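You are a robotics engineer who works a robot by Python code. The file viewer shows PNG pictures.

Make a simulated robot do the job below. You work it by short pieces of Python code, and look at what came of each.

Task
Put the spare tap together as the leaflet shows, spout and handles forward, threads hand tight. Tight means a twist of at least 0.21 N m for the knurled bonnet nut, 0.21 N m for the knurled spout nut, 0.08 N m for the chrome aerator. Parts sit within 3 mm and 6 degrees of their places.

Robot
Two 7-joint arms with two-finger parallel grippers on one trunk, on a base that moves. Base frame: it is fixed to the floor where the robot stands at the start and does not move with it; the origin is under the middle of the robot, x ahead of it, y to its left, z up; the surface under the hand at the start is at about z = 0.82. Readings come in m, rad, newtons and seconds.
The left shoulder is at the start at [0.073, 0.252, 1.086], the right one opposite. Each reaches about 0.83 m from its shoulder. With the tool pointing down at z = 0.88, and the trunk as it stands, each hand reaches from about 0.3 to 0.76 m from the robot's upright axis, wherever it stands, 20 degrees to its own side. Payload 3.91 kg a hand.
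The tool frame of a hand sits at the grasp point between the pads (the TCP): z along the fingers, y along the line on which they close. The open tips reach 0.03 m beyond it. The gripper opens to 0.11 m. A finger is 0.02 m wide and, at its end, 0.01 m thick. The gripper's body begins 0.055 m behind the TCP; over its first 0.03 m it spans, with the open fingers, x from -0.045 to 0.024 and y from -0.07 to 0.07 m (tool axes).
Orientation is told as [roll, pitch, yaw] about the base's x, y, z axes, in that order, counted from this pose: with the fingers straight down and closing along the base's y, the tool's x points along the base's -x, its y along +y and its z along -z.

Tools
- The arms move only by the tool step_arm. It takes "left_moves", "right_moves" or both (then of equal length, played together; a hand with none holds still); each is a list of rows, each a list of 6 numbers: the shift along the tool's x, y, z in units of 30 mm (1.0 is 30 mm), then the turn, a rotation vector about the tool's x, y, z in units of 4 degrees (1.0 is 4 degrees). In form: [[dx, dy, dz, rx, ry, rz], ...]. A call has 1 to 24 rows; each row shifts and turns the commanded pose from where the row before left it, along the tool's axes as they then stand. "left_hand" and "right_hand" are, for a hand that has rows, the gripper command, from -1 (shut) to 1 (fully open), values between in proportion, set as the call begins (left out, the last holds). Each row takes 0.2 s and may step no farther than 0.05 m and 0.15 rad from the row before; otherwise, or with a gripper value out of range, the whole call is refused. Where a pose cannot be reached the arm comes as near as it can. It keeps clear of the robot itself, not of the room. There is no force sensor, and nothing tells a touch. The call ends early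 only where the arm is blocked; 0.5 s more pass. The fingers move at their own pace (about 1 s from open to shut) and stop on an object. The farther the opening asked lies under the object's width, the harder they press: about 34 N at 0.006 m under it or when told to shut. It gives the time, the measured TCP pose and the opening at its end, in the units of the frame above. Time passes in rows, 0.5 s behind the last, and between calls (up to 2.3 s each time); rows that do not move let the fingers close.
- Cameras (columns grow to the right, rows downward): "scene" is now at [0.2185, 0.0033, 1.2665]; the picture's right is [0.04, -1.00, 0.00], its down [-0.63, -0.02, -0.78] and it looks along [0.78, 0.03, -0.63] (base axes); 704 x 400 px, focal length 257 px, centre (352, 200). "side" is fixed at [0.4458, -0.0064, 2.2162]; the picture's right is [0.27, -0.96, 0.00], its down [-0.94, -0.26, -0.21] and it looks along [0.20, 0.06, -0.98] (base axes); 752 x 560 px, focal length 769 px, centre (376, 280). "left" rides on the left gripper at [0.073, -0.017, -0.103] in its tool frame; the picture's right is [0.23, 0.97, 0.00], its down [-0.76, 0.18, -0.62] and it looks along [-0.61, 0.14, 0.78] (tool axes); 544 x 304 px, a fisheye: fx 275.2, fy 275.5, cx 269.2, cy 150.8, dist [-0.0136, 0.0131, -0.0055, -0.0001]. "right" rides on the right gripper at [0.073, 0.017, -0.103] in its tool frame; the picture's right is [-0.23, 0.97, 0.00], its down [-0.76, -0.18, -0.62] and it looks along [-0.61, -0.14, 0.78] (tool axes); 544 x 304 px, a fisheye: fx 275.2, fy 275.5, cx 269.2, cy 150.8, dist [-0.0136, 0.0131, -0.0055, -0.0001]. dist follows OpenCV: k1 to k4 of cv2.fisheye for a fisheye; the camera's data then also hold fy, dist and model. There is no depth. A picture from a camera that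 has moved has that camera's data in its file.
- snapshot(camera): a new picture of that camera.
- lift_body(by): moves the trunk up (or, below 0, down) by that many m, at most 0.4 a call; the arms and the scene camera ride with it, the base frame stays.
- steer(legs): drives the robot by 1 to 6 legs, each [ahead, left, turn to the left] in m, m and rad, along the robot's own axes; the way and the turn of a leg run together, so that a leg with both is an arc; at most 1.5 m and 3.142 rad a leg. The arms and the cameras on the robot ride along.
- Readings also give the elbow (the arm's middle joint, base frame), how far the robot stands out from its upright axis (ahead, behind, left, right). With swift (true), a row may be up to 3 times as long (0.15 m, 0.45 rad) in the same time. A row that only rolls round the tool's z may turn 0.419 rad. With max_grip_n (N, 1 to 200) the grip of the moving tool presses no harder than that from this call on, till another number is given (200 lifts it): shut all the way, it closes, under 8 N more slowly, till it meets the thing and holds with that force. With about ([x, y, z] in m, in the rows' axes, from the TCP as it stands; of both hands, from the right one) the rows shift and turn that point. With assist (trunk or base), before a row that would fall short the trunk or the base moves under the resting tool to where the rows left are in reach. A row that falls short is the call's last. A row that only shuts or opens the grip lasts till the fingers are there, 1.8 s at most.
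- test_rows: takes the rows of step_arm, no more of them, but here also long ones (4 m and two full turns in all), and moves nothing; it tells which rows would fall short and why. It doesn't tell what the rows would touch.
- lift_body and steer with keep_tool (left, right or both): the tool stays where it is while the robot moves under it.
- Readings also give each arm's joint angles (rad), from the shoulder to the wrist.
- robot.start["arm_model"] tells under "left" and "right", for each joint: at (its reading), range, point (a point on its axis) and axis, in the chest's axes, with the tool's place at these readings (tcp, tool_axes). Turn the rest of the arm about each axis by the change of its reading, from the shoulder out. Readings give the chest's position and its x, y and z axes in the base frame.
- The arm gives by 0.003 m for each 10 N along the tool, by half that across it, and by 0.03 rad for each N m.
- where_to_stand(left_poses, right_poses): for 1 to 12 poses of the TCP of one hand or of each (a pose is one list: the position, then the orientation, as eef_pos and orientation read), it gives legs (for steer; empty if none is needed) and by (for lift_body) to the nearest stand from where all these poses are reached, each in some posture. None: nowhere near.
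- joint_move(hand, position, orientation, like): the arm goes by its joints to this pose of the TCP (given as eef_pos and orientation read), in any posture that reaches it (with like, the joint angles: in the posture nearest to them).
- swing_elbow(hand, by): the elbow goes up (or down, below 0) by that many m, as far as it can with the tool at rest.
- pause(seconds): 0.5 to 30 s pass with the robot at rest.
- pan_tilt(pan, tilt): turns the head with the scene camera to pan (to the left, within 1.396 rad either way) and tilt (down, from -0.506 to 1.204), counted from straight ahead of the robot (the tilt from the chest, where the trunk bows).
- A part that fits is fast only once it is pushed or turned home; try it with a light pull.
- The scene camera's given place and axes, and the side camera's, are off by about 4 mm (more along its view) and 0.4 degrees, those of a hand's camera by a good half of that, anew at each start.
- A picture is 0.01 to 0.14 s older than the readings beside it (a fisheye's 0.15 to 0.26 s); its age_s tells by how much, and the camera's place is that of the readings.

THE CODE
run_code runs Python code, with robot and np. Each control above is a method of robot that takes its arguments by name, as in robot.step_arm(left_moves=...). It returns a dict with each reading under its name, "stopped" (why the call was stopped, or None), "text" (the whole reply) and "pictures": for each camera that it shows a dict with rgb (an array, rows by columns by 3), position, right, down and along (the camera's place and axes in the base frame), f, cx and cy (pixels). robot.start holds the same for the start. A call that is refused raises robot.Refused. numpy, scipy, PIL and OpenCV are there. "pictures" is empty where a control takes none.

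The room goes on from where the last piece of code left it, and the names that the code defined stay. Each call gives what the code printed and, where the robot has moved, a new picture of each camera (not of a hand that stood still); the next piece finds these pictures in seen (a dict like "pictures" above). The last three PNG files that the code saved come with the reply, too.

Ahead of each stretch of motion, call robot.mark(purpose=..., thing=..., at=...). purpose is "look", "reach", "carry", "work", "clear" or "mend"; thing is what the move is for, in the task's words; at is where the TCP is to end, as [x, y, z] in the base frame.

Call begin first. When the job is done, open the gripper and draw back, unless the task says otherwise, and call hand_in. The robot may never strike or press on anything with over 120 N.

Request:
begin()

```text
The code runs in /workdir/runs/start0.
t: 0.0
left_eef_pos: [0.4078, 0.1459, 1.1245]
left_orientation: [0.001, -0.001, -0.002]
left_width: 0.1101
left_joint angles: [2.513, 0.628, -1.332, 1.913, 2.063, -1.887, 1.405]
left_elbow: [0.335, 0.4226, 1.2045]
right_eef_pos: [0.3727, -0.2169, 1.156]
right_orientation: [0.001, -0.002, -0.001]
right_width: 0.1099
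right_joint angles: [0.258, 2.454, 0.833, 1.991, -0.663, 1.511, -2.243]
right_elbow: [0.1663, -0.447, 1.3418]
trunk travel left (down, up): [-0.35, 0.164]
robot x, y, heading: [-0.0012, 0.0003, 0.005]
stands out: [0.452, 0.306, 0.493, 0.524]
chest position: [0.055, -0.0001, 1.0965]
chest axes: [[0.8595, 0.0, -0.5112], [0.0, 1.0, 0.0], [0.5112, 0.0, 0.8595]]
head pan, tilt: [0.038, 0.677]
at 0 s; pictures: scene, right, left, side
```

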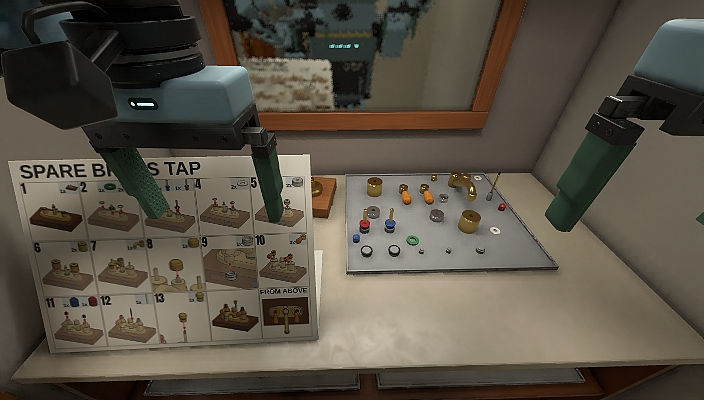

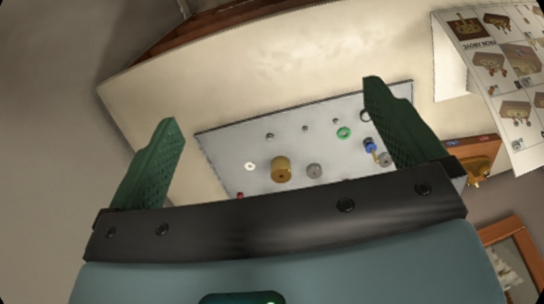

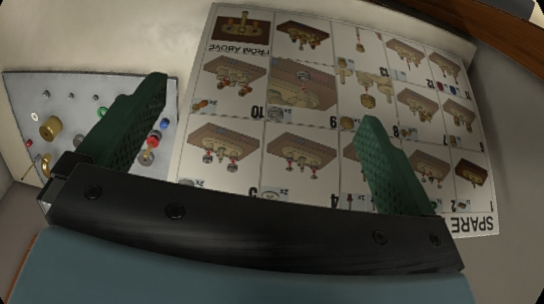

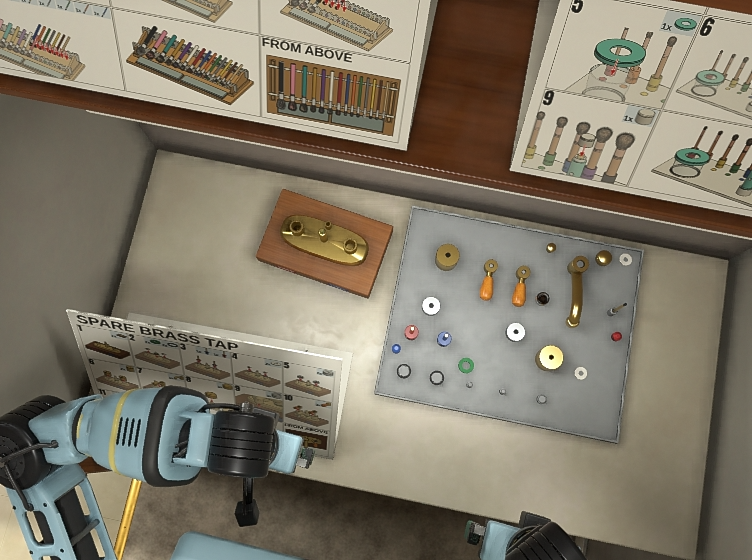

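```python
import numpy as np, cv2, json
from PIL import Image
S=robot.start
print(S.keys())
print(S['text'])
print(json.dumps(S['arm_model'],default=lambda o:np.array(o).tolist()))
P=S['pictures']
for k,v in P.items():
    print(k,{a:(b if a!='rgb' else b.shape) for a,b in v.items()})
def crop(p,box,s,name,rot=0):
    im=Image.fromarray(p['rgb'] if isinstance(p,dict) else p).crop(box)
    im=im.resize((int(im.width*s),int(im.height*s)),Image.LANCZOS)
    if rot: im=im.rotate(rot,expand=True)
    im.save(name)
crop(P['scene'],(0,150,330,360),4.5,'a.png')
crop(P['left'],(160,0,510,250),4,'b.png',180)
crop(P['side'],(240,170,660,450),3.5,'c.png')
```

```text
dict_keys(['stopped', 'text', 't', 'left_eef_pos', 'left_orientation', 'left_width', 'left_joint angles', 'left_elbow', 'right_eef_pos', 'right_orientation', 'right_width', 'right_joint angles', 'right_elbow', 'trunk travel left (down, up)', 'robot x, y, heading', 'stands out', 'chest position', 'chest axes', 'head pan, tilt', 'pictures', 'arm_model'])
t: 0.0
left_eef_pos: [0.4078, 0.1459, 1.1245]
left_orientation: [0.001, -0.001, -0.002]
left_width: 0.1101
left_joint angles: [2.513, 0.628, -1.332, 1.913, 2.063, -1.887, 1.405]
left_elbow: [0.335, 0.4226, 1.2045]
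right_eef_pos: [0.3727, -0.2169, 1.156]
right_orientation: [0.001, -0.002, -0.001]
right_width: 0.1099
right_joint angles: [0.258, 2.454, 0.833, 1.991, -0.663, 1.511, -2.243]
right_elbow: [0.1663, -0.447, 1.3418]
trunk travel left (down, up): [-0.35, 0.164]
robot x, y, heading: [-0.0012, 0.0003, 0.005]
stands out: [0.452, 0.306, 0.493, 0.524]
chest position: [0.055, -0.0001, 1.0965]
chest axes: [[0.8595, 0.0, -0.5112], [0.0, 1.0, 0.0], [0.5112, 0.0, 0.8595]]
head pan, tilt: [0.038, 0.677]
{"left": {"at": [2.51258, 0.62867, -1.33186, 1.91306, 2.0628, -1.886, 1.40464], "range": [[-1.15192, 2.96706], [-0.40143, 2.56563], [-2.56563, 2.56563], [0.03491, 2.51327], [-2.86234, 2.86234], [-2.00713, 2.00713], [-3.00197, 3.00197]], "point": [[0.02, 0.182, 0.0], [0.02, 0.252, 0.0], [0.0675, 0.3107, 0.0653], [0.1827, 0.4242, 0.2357], [0.1953, 0.3407, 0.2943], [0.1904, 0.1448, 0.3668], [0.2185, 0.1448, 0.3195]], "axis": [[0.0, -1.0, 0.0], [-0.8086, 0.0, 0.5883], [-0.4758, -0.5881, -0.654], [0.8676, -0.1914, -0.459], [0.0233, 0.9376, -0.3469], [-0.8477, -0.1654, -0.504], [-0.5111, 0.0, 0.8595]], "slides": [false, false, false, false, false, false, false], "tcp": [0.2875, 0.1448, 0.2035], "tool_axes": [[-0.8595, 0.0, -0.5111], [0.0, 1.0, 0.0], [0.5111, 0.0, -0.8595]]}, "right": {"at": [0.25761, 2.45376, 0.83339, 1.99072, -0.66357, 1.51076, -2.2431], "range": [[-1.15192, 2.96706], [-0.40143, 2.56563], [-2.56563, 2.56563], [0.03491, 2.51327], [-2.86234, 2.86234], [-2.00713, 2.00713], [-3.00197, 3.00197]], "point": [[0.02, -0.182, 0.0], [0.02, -0.252, 0.0], [0.0003, -0.3154, 0.0746], [-0.0296, -0.4461, 0.2674], [0.027, -0.3798, 0.3217], [0.145, -0.2166, 0.3775], [0.1731, -0.2166, 0.3302]], "axis": [[0.0, -1.0, 0.0], [-0.967, 0.0, -0.2548], [-0.1969, -0.6349, 0.7471], [-0.8245, 0.5195, 0.2242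], [0.5646, 0.781, 0.2667], [-0.6721, 0.6227, -0.4007], [0.5121, -0.0001, -0.8589]], "slides": [false, false, false, false, false, false, false], "tcp": [0.2422, -0.2166, 0.2143], "tool_axes": [[-0.8589, -0.0001, -0.5121], [0.0, 1.0, -0.0001], [0.5121, -0.0001, -0.8589]]}}
scene {'position': array([0.2185, 0.0033, 1.2665]), 'right': array([ 0.0382, -0.9993,  0.    ]), 'down': array([-0.6266, -0.0239, -0.779 ]), 'along': array([ 0.7784,  0.0297, -0.6271]), 'f': 256.9, 'cx': 352.0, 'cy': 200.0, 'age_s': 0.034, 'rgb': (400, 704, 3)}
right {'position': array([ 0.2997, -0.1989,  1.2567]), 'right': array([ 2.267e-01,  9.740e-01, -8.000e-04]), 'down': array([ 0.7609, -0.1766,  0.6244]), 'along': array([ 0.608 , -0.1422, -0.7811]), 'f': 275.2, 'cx': 269.2, 'cy': 150.8, 'fy': 275.5, 'dist': array([-0.0136,  0.0131, -0.0055, -0.0001]), 'model': 'fisheye', 'age_s': 0.21, 'rgb': (304, 544, 3)}
left {'position': array([0.3345, 0.1286, 1.2275]), 'right': array([-2.263e-01,  9.740e-01, -7.000e-04]), 'down': array([0.763 , 0.1778, 0.6214]), 'along': array([ 0.6054,  0.1402, -0.7834]), 'f': 275.2, 'cx': 269.2, 'cy': 150.8, 'fy': 275.5, 'dist': array([-0.0136,  0.0131, -0.0055, -0.0001]), 'model': 'fisheye', 'age_s': 0.242, 'rgb': (304, 544, 3)}
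side {'position': array([ 0.4458, -0.0064,  2.2162]), 'right': array([ 0.265 , -0.9643,  0.    ]), 'down': array([-0.9427, -0.259 , -0.21  ]), 'along': array([ 0.2025,  0.0557, -0.9777]), 'f': 769.3, 'cx': 376.0, 'cy': 280.0, 'age_s': 0.053, 'rgb': (560, 752, 3)}
at 0 s; pictures: a.png, b.png, c.png
```

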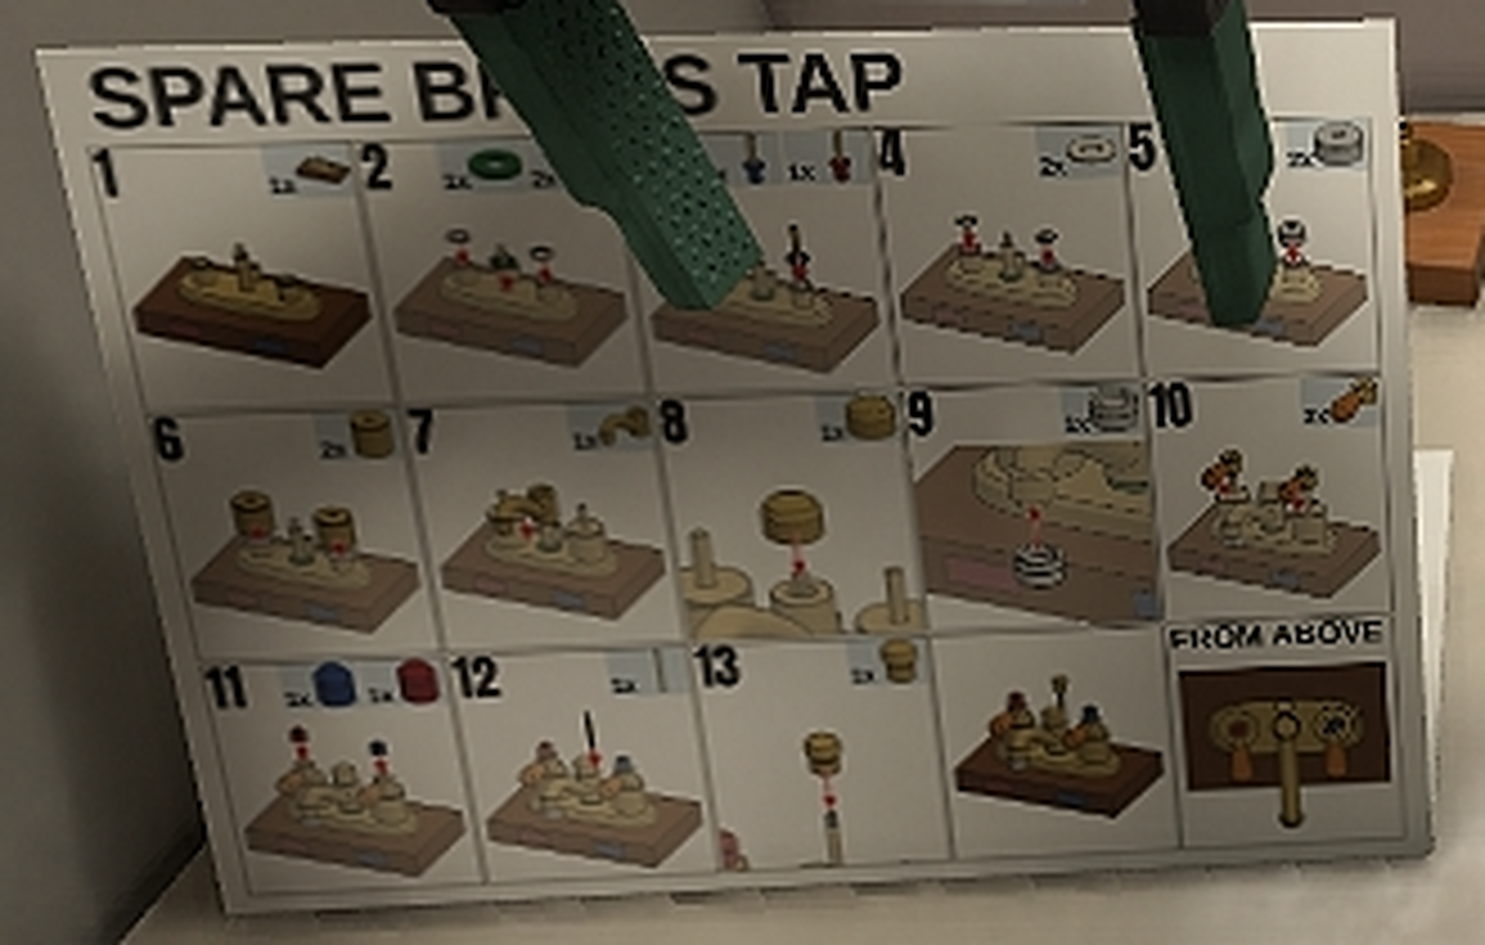

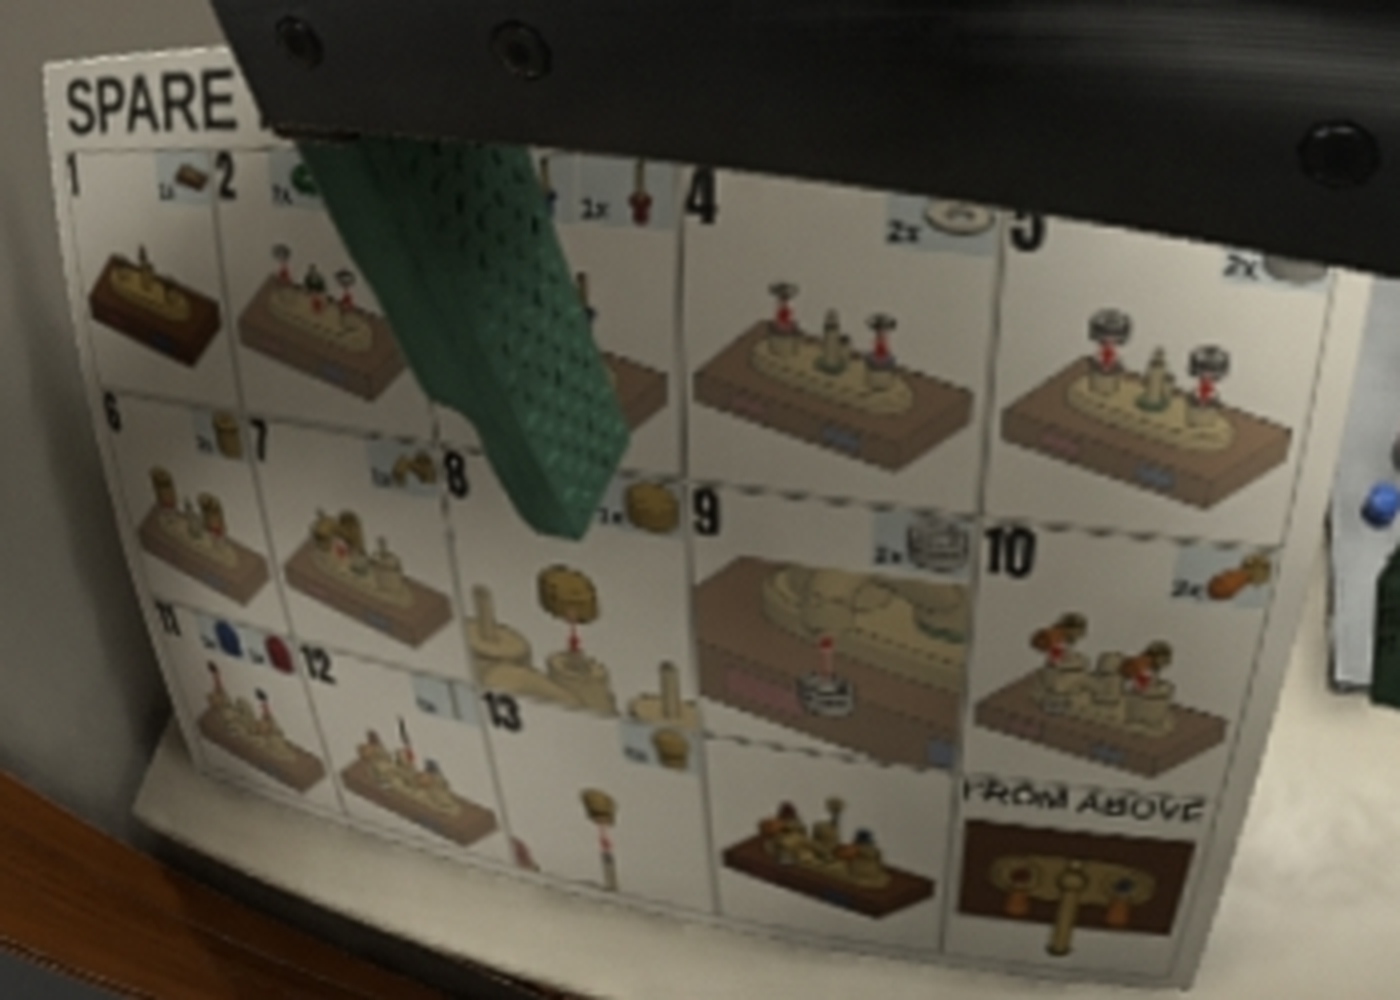

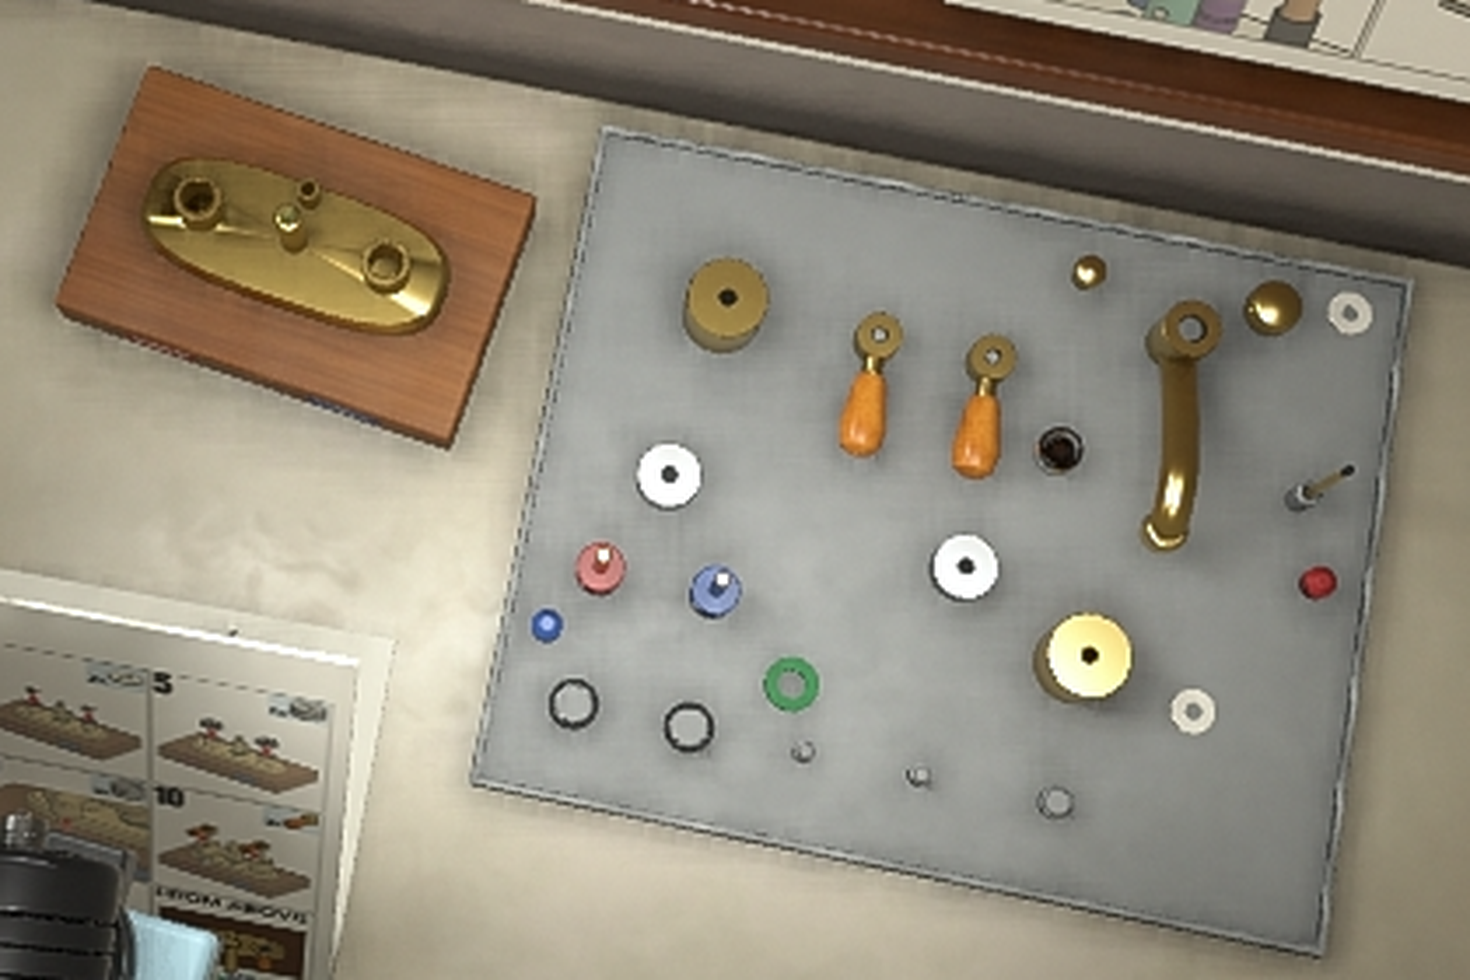

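```python
crop(P['scene'],(300,160,570,285),6,'a.png')
crop(P['side'],(250,180,400,305),9,'b.png')
crop(P['right'],(180,70,520,215),4.5,'c.png',180)
```

```text
at 0 s; pictures: a.png, b.png, c.png
```

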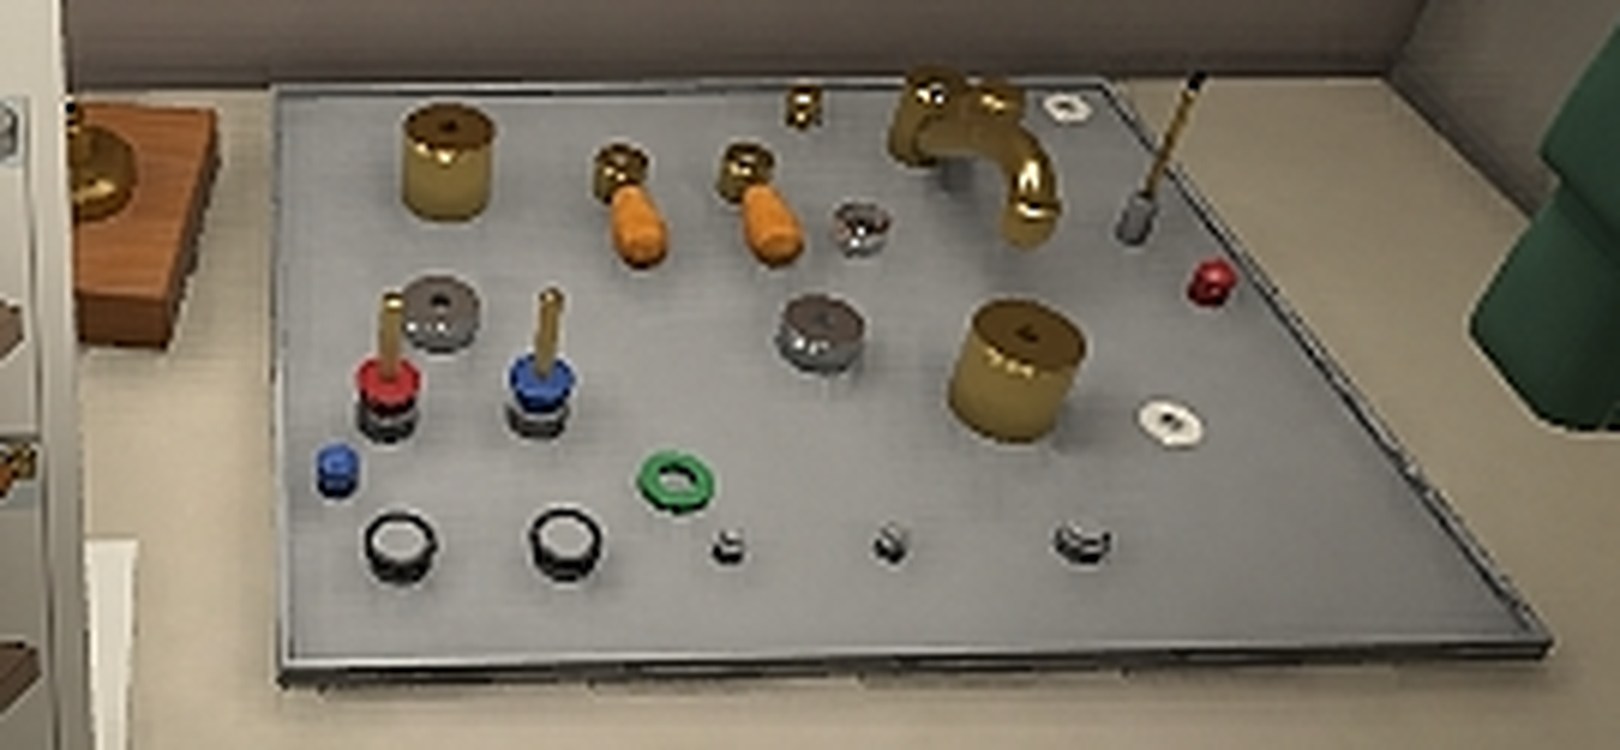

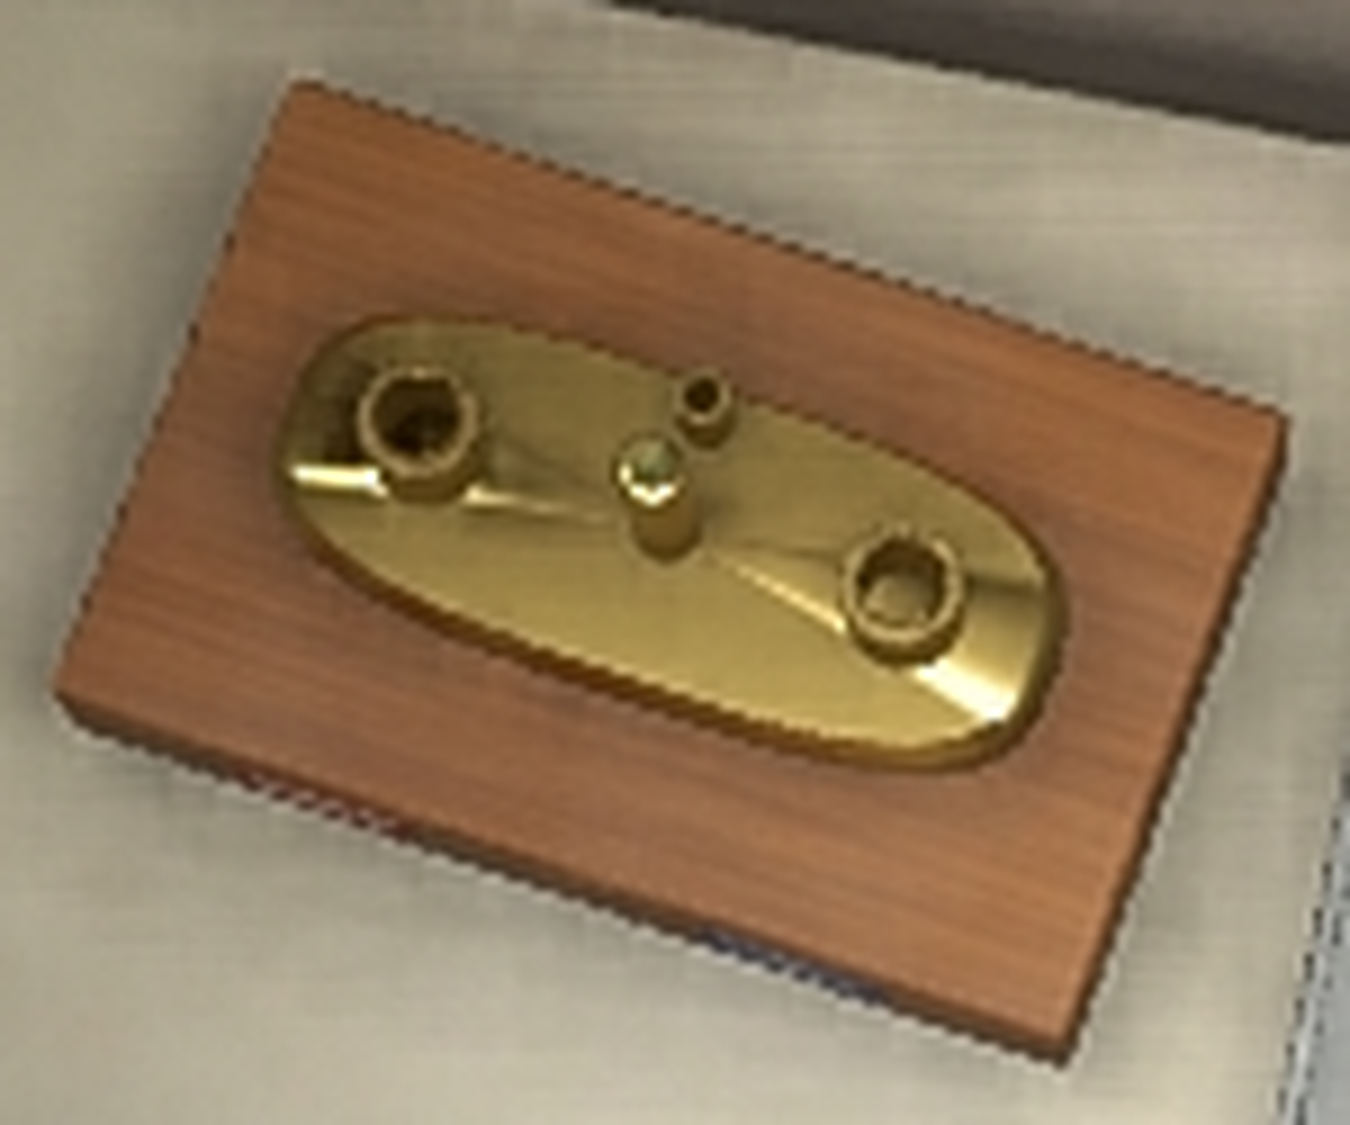

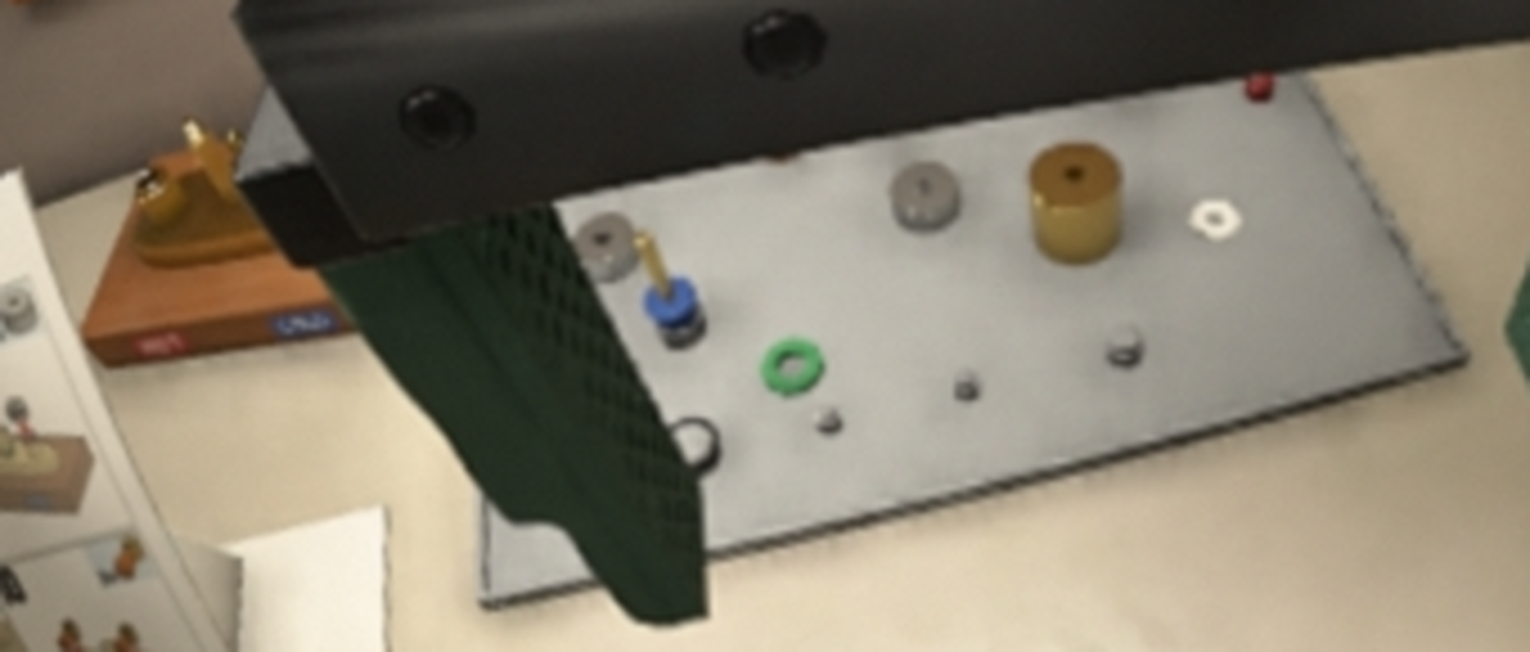

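```python
from scipy.spatial.transform import Rotation as Rot
def ray(p,u,v):
    if p.get('model')=='fisheye':
        K=np.array([[p['f'],0,p['cx']],[0,p['fy'],p['cy']],[0,0,1.]])
        x,y=cv2.fisheye.undistortPoints(np.array([[[u,v]]],float),K,np.array(p['dist'],float)).ravel()
    else:
        x=(u-p['cx'])/p['f'];y=(v-p['cy'])/p['f']
    d=x*np.array(p['right'])+y*np.array(p['down'])+np.array(p['along'])
    return np.array(p['position'],float),d/np.linalg.norm(d)
def proj(p,X):
    X=np.atleast_2d(np.array(X,float))-p['position']
    c=np.stack([X@p['right'],X@p['down'],X@p['along']],1)
    if p.get('model')=='fisheye':
        r=np.hypot(c[:,0],c[:,1]);th=np.arctan2(r,c[:,2]);k=p['dist']
        td=th*(1+k[0]*th**2+k[1]*th**4+k[2]*th**6+k[3]*th**8)
        s=td/np.maximum(r,1e-9)
        o=np.stack([p['cx']+p['f']*c[:,0]*s,p['cy']+p['fy']*c[:,1]*s],1)
    else:
        o=np.stack([p['cx']+p['f']*c[:,0]/c[:,2],p['cy']+p['f']*c[:,1]/c[:,2]],1)
    return o[0] if len(o)==1 else o
def onz(p,u,v,z):
    o,d=ray(p,u,v);return o+d*(z-o[2])/d[2]
def tri(*obs):
    A=np.zeros((3,3));b=np.zeros(3);R=[]
    for p,u,v in obs:
        o,d=ray(p,u,v);M=np.eye(3)-np.outer(d,d);A+=M;b+=M@o;R.append((o,M))
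    X=np.linalg.solve(A,b)
    return X.round(4),[round(float(np.linalg.norm(M@(X-o)))*1000,1) for o,M in R]
np.set_printoptions(precision=4,suppress=True,linewidth=160)
sc,sd,rc,lc=P['scene'],P['side'],P['right'],P['left']
A=lambda x,y:(sc,300+x/6,160+y/6)
C=lambda x,y:(sd,240+x/3.5,170+y/3.5)
Rr=lambda x,y:(rc,520-x/4.5,215-y/4.5)
pts={'trayNL':[A(282,668),C(473,780),Rr(483,600)],'trayNR':[A(1550,640),C(1325,953),Rr(1468,353)],'trayFL':[A(275,88),C(603,128)],'trayFR':[A(1105,80),C(1412,283)],
'green':[A(677,480),C(791,684),Rr(792,365)],'blk1':[A(400,540),C(573,703)],'blk2':[A(566,537),C(689,727)],
's1':[A(729,540),C(803,750),Rr(828,415)],'s2':[A(891,538),C(918,775),Rr(967,382)],'s3':[A(1083,535),C(1055,802),Rr(1124,342)],
'wash1':[A(1171,422),C(1193,711),Rr(1215,219)],'wash2':[A(1067,107),C(1349,313)],
'cov1':[A(449,127),C(728,297)],'cov2':[A(1029,333),C(1089,655),Rr(1075,174)],
'nut1':[A(440,301),C(669,474),Rr(602,239)],'nut2':[A(823,319),C(965,566),Rr(924,187)],
'redstem':[A(393,299),C(603,554)],'bluestem':[A(551,295),C(722,579),Rr(643,238)],
'bluecap':[A(338,457),C(547,623)],'redcap':[A(1215,272),C(1319,581)],
'h1':[A(621,157),C(879,334)],'h2':[A(746,156),C(992,356)],'aer':[A(862,218),C(1060,449)],
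'knob':[A(805,92),C(1090,271)],'spnut':[A(993,95),C(1275,306)],'sphub':[A(938,78),C(1192,327)],'rodtop':[A(1198,76),C(1348,470)],'rodbase':[A(1133,236),C(1296,500)],
'blockFR':[A(215,110),C(535,198)],'blockNR':[A(168,295),C(452,437)],
'leafTR':[(sc,310,154.5),C(360,660)],'leafTL':[(sc,8,161),(sd,66,310)],'leafBR':[(sc,318.5,339.5),(sd,333,457)],
'tableFR':[A(1388,78),(sd,729,259)]}
for k,o in pts.items(): print(k,*tri(*o))
```

```text
trayNL [0.5357 0.0217 0.8231] [4.0, 2.7, 2.5]
trayNR [ 0.5667 -0.4175  0.8212] [1.8, 3.1, 2.4]
trayFL [0.8879 0.0461 0.8276] [1.9, 1.9]
trayFR [ 0.9221 -0.3923  0.8208] [2.4, 2.4]
green [ 0.626  -0.1239  0.825 ] [2.8, 2.2, 1.6]
blk1 [ 0.5848 -0.0171  0.8333] [2.6, 2.6]
blk2 [ 0.5892 -0.0774  0.8322] [2.7, 2.7]
s1 [ 0.5947 -0.1379  0.8276] [2.8, 2.2, 1.7]
s2 [ 0.5984 -0.1979  0.8273] [3.1, 2.3, 2.2]
s3 [ 0.6033 -0.2681  0.8274] [2.5, 2.4, 2.1]
wash1 [ 0.6681 -0.3272  0.822 ] [2.3, 2.6, 1.5]
wash2 [ 0.8971 -0.3638  0.8198] [1.9, 1.9]
cov1 [ 0.806  -0.0401  0.8618] [2.7, 2.7]
cov2 [ 0.6753 -0.2621  0.8609] [2.4, 2.2, 1.0]
nut1 [ 0.7132 -0.0351  0.8364] [3.0, 2.2, 1.0]
nut2 [ 0.7073 -0.1947  0.8367] [2.8, 2.3, 0.9]
redstem [ 0.6548 -0.0124  0.8875] [2.1, 2.1]
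bluestem [ 0.6595 -0.073   0.8869] [3.3, 2.1, 1.5]
bluecap [0.6203 0.0063 0.838 ] [2.5, 2.5]
redcap [ 0.7489 -0.3738  0.8327] [2.1, 2.1]
h1 [ 0.8132 -0.1221  0.8418] [2.5, 2.5]
h2 [ 0.818  -0.1819  0.8404] [2.7, 2.7]
aer [ 0.7808 -0.2286  0.8336] [2.5, 2.5]
knob [ 0.877  -0.2219  0.8387] [2.4, 2.4]
spnut [ 0.8867 -0.3207  0.8328] [3.3, 3.3]
sphub [ 0.8544 -0.2756  0.8629] [2.3, 2.3]
rodtop [ 0.7906 -0.3568  0.907 ] [2.0, 2.0]
rodbase [ 0.7904 -0.3575  0.8195] [1.5, 1.5]
blockFR [0.834  0.0708 0.8497] [2.7, 2.7]
blockNR [0.6989 0.0787 0.8486] [2.6, 2.6]
leafTR [0.5531 0.076  1.0813] [2.0, 2.0]
leafTL [0.5128 0.4925 1.0847] [0.8, 0.8]
leafBR [0.4054 0.0643 0.8144] [2.4, 2.4]
tableFR [ 0.9529 -0.5573  0.8068] [0.4, 0.4]
at 0 s; pictures: none, as the robot has not moved
```

```python
for uv in [(15,383),(350,369),(700,362)]: print('table edge scene',onz(sc,*uv,0.818))
for uv in [(330,489),(698,557),(158,150),(729,259),(118,310)]: print('table side',onz(sd,*uv,0.818))
B=lambda x,y:(250+x/9,180+y/9)
for n,uv,z in [('hot',B(418,420),0.882),('cold',B(903,588),0.882),('post',B(650,468),0.915),('postbase',B(665,522),0.868),('rodsock',B(705,398),0.882),('bNL',B(55,685),.85),('bNR',B(1072,1040),.85),('bFL',B(298,80),.85),('bFR',B(1290,418),.85)]: print(n,onz(sd,*uv,z))
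o=[0,0,0]
for nm,L,Rp in [('R all',None,[[0.9,-0.364,0.85]+o,[0.585,-0.017,0.85]+o,[0.77,0.24,0.92]+o]),
 ('R tray',None,[[0.9,-0.364,0.85]+o,[0.585,-0.017,0.85]+o]),
 ('R base',None,[[0.77,0.24,0.92]+o]),('L base',[[0.77,0.24,0.92]+o,[0.77,0.12,0.92]+o],None),
 ('R near+base',None,[[0.585,-0.017,0.85]+o,[0.77,0.24,0.92]+o])]:
    kw={}
    if L: kw['left_poses']=L
    if Rp: kw['right_poses']=Rp
    try: print(nm,robot.where_to_stand(**kw)['text'])
    except Exception as e: print(nm,e)
crop(sd,(0,280,752,560),2,'a.png')
crop(sc,(0,300,704,400),2.3,'b.png')
crop(sc,(190,0,540,140),4,'c.png')
```

```text
table edge scene [0.3255 0.5055 0.818 ]
table edge scene [0.3625 0.0119 0.818 ]
table edge scene [ 0.393  -0.5337  0.818 ]
table side [0.352  0.0517 0.818 ]
table side [ 0.4113 -0.592   0.818 ]
table side [0.8713 0.5467 0.818 ]
table side [ 0.949  -0.5526  0.818 ]
table side [0.5548 0.5169 0.818 ]
hot [0.7789 0.2338 0.882 ]
cold [0.7712 0.1308 0.882 ]
post [0.7733 0.1815 0.915 ]
postbase [0.7751 0.1822 0.868 ]
rodsock [0.7985 0.1797 0.882 ]
bNL [0.7138 0.2947 0.85  ]
bNR [0.6977 0.0758 0.85  ]
bFL [0.8504 0.2844 0.85  ]
bFR [0.8346 0.0674 0.85  ]
R all legs: None
by: None
R tray legs: [[0.075, -0.225, 0.0], [0.0, 0.0, 1.047]]
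by: 0.0
R base legs: [[0.075, 0.075, 0.0], [0.0, 0.0, 1.047]]
by: 0.0
L base legs: [[0.075, 0.0, 0.0], [0.0, 0.0, -0.524]]
by: 0.0
R near+base legs: [[0.075, 0.075, 0.0], [0.0, 0.0, 1.047]]
by: 0.0
at 0 s; pictures: scene, side, a.png, b.png, c.png
```

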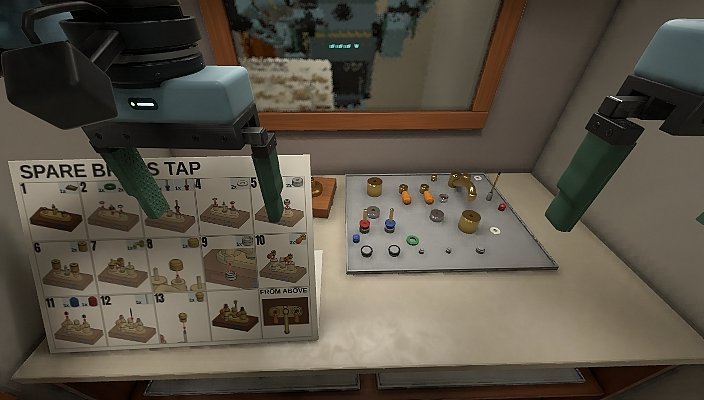

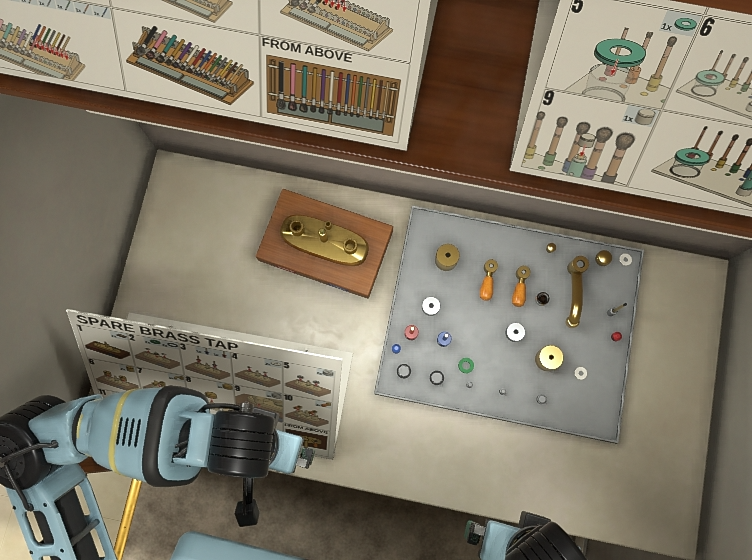

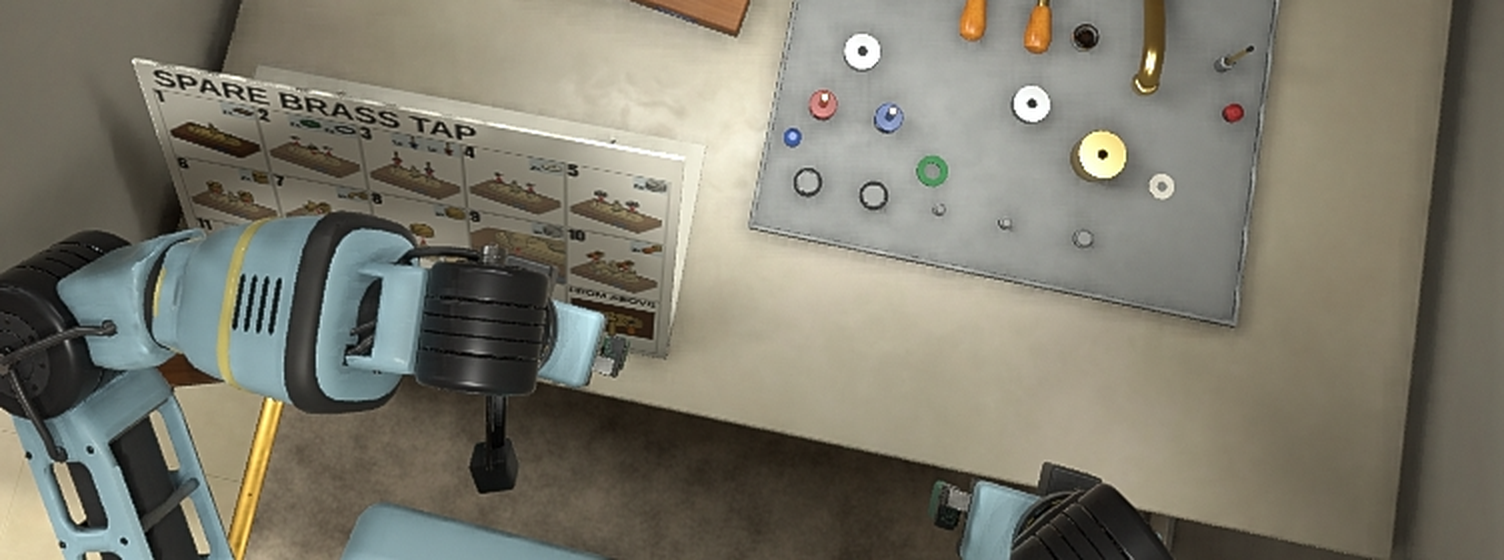

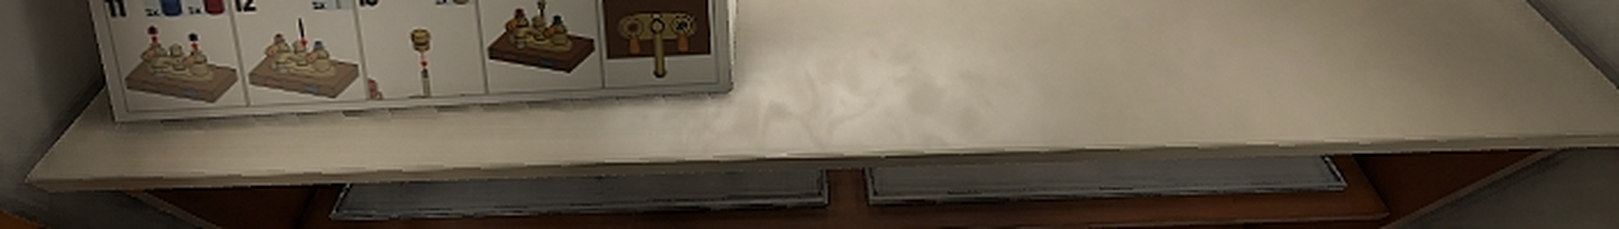

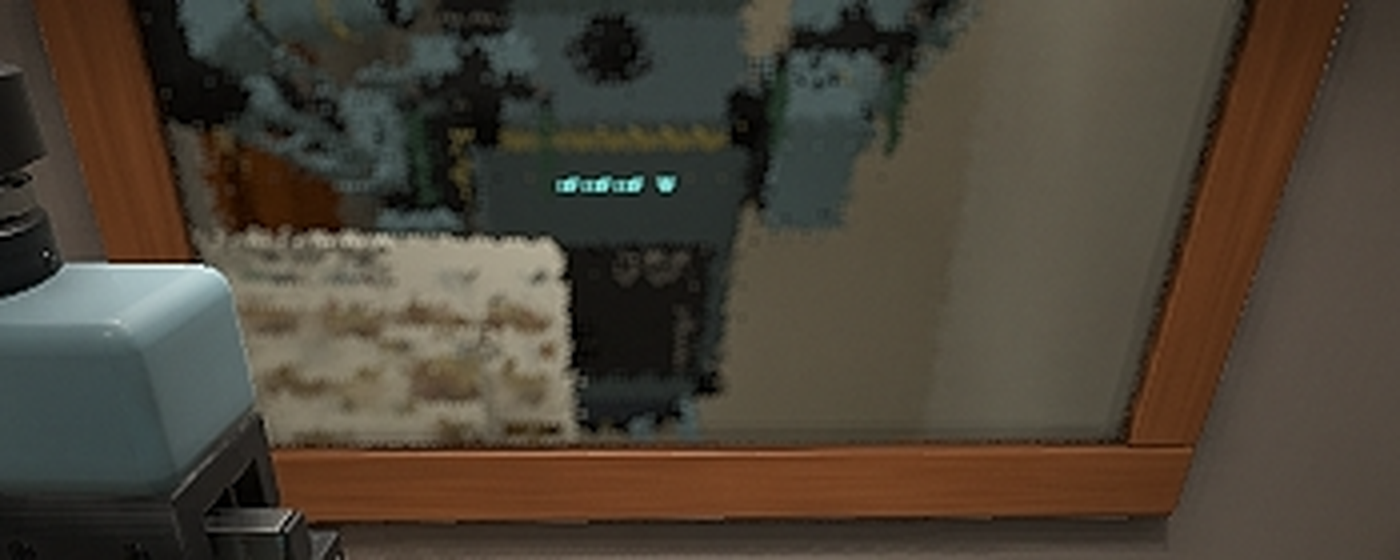

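```python
for z in (0.15,0.25,0.35,0.45): print(z,onz(sd,187,533,z),onz(sd,300,556,z),onz(sd,171,560,z))
print('threshold',onz(sd,136,480,0.0),onz(sd,120,558,0.0))
# wall plane
w0=np.array([0.871,0.547,0]);w1=np.array([0.949,-0.553,0]);wd=(w1-w0)/np.linalg.norm(w1-w0);wn=np.array([-wd[1],wd[0],0])
def onplane(p,u,v,p0,n):
    o,d=ray(p,u,v);return o+d*((np.array(p0)-o)@n)/(d@n)
print(wn)
for off in (0,-0.03):
  for uv in [(482,128),(487,111),(526,0),(265,130)]: print('mirror',off,onplane(sc,*uv,w0+wn*off,wn))
print('corner',onplane(sc,532,173,w0,wn),onplane(sc,640,15,w0,wn))
for off in (-0.55,-0.52,-0.49):
  print('low shelf',onplane(sc,600,394,w0+wn*off,wn),onplane(sc,584,381,w0+wn*off,wn))
o=[0,0,0]
def wts(Rp=None,L=None):
    kw={}
    if L: kw['left_poses']=L
    if Rp: kw['right_poses']=Rp
    r=robot.where_to_stand(**kw);return r.get('legs'),r.get('by')
for x in (0.65,0.7,0.75,0.8,0.85,0.9,0.95,1.0): print(x,wts([[x,-0.25,0.86]+o]))
print(wts([[0.885,-0.364,0.85,0,-0.3,0],[0.585,-0.017,0.85]+o,[0.78,0.235,0.92]+o]))
print(wts([[0.85,-0.276,0.87]+o,[0.585,-0.017,0.85]+o,[0.78,0.235,0.92]+o]))
print(wts([[0.79,-0.357,0.87]+o,[0.585,-0.017,0.85]+o,[0.78,0.235,0.92]+o]))
print(robot.test_rows(right_moves=[[-0.45/0.03,0,0.28/0.03,0,0,0]])['text'])
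```

```text
0.15 [0.105 0.403 0.15 ] [0.1282 0.1075 0.15  ] [0.0318 0.4217 0.15  ]
0.25 [0.1215 0.3832 0.25  ] [0.1435 0.102  0.25  ] [0.0518 0.401  0.25  ]
0.35 [0.138  0.3634 0.35  ] [0.1589 0.0965 0.35  ] [0.0718 0.3802 0.35  ]
0.45 [0.1545 0.3436 0.45  ] [0.1743 0.091  0.45  ] [0.0919 0.3595 0.45  ]
threshold [0.1769 0.6145 0.    ] [-0.0303  0.5889  0.    ]
[0.9975 0.0707 0.    ]
mirror 0 [ 0.934  -0.3417  0.966 ]
mirror 0 [ 0.9339 -0.3399  1.0149]
mirror 0 [ 0.9342 -0.3449  1.2551]
mirror 0 [0.8905 0.2722 0.9687]
mirror -0.03 [ 0.9029 -0.3267  0.9791]
mirror -0.03 [ 0.9028 -0.3249  1.0258]
mirror -0.03 [ 0.9031 -0.3297  1.2556]
mirror -0.03 [0.8612 0.2605 0.9817]
corner [ 0.9493 -0.5571  0.8091] [ 0.9535 -0.6167  1.2283]
low shelf [ 0.3926 -0.4816  0.6481] [ 0.3867 -0.3997  0.7338]
low shelf [ 0.43  -0.586  0.515] [ 0.423  -0.4864  0.6191]
low shelf [ 0.4675 -0.6904  0.3818] [ 0.4592 -0.5732  0.5044]
0.65 ([[0.075, 0.0, 0.0]], 0.0)
0.7 ([[0.075, 0.0, 0.0], [0.0, 0.0, 0.262]], 0.0)
0.75 ([[0.075, 0.0, 0.0], [0.0, 0.0, 0.524]], 0.0)
0.8 ([[0.075, -0.075, 0.0], [0.0, 0.0, 0.524]], -0.1)
0.85 ([[0.075, -0.15, 0.0], [0.0, 0.0, 1.047]], 0.0)
0.9 ([[0.075, -0.15, 0.0], [0.0, 0.0, 1.047]], 0.0)
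0.95 (None, None)
1.0 (None, None)
([[0.075, 0.0, 0.0], [0.0, 0.0, 1.047]], 0.0)
([[0.075, 0.0, 0.0], [0.0, 0.0, 1.047]], 0.0)
([[0.075, 0.0, 0.0], [0.0, 0.0, 1.047]], 0.0)
right hand would fall short: row 1 (row 1: joint 2 at its end (1 is at the shoulder); short by 0.271 m and 0.0 rad; no clear posture reaches the last pose from here; it does with the base 0.2 m ahead and 0.0 to the left; with assist the robot looks for a place from which the rows are in reach)
at 0 s; pictures: scene, side
```

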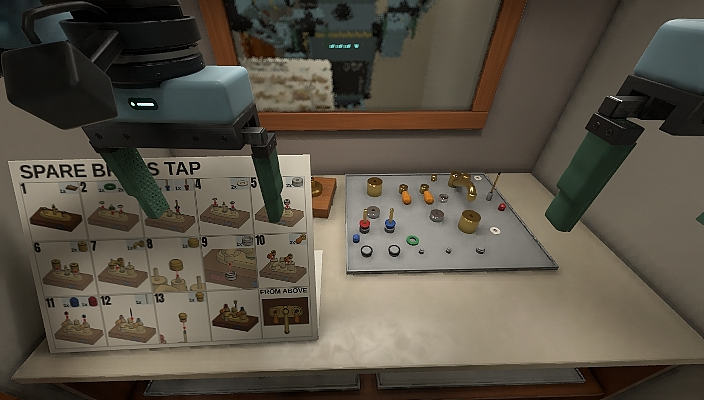

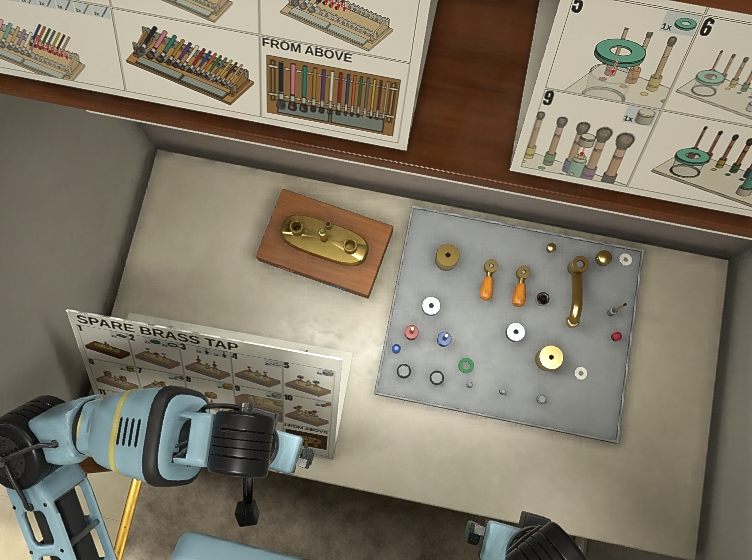

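```python
robot.mark(purpose='look',thing='room for the base in front of the bench',at=list(S['right_eef_pos']))
r=robot.pan_tilt(pan=0.0,tilt=1.204)
print(r['text'])
p=r['pictures']['scene'] if r['pictures'] else robot.snapshot(camera='scene')['pictures']['scene']
scd=p
print({k:v for k,v in p.items() if k!='rgb'})
im=np.clip((p['rgb']/255.)**0.65*255,0,255).astype(np.uint8)
crop(im,(0,0,704,400),2.2,'a.png')
```

```text
t: 1.4
left_eef_pos: [0.4078, 0.1459, 1.1245]
left_orientation: [0.001, -0.001, -0.002]
left_width: 0.1101
left_joint angles: [2.513, 0.628, -1.332, 1.913, 2.063, -1.887, 1.405]
left_elbow: [0.335, 0.4226, 1.2045]
right_eef_pos: [0.3727, -0.2169, 1.156]
right_orientation: [0.001, -0.002, -0.001]
right_width: 0.1099
right_joint angles: [0.258, 2.454, 0.833, 1.991, -0.663, 1.511, -2.243]
right_elbow: [0.1663, -0.447, 1.3418]
trunk travel left (down, up): [-0.35, 0.164]
robot x, y, heading: [-0.0012, 0.0003, 0.005]
stands out: [0.452, 0.306, 0.493, 0.524]
chest position: [0.055, -0.0001, 1.0965]
chest axes: [[0.8595, 0.0, -0.5112], [0.0, 1.0, 0.0], [0.5112, 0.0, 0.8595]]
head pan, tilt: [0.002, 1.199]
{'position': array([0.1882, 0.0001, 1.2283]), 'right': array([ 0.0017, -1.    ,  0.    ]), 'down': array([-0.9319, -0.0016, -0.3628]), 'along': array([ 0.3628,  0.0006, -0.9319]), 'f': 256.9, 'cx': 352.0, 'cy': 200.0, 'age_s': 0.052}
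at 1 s; pictures: scene, side, a.png
```

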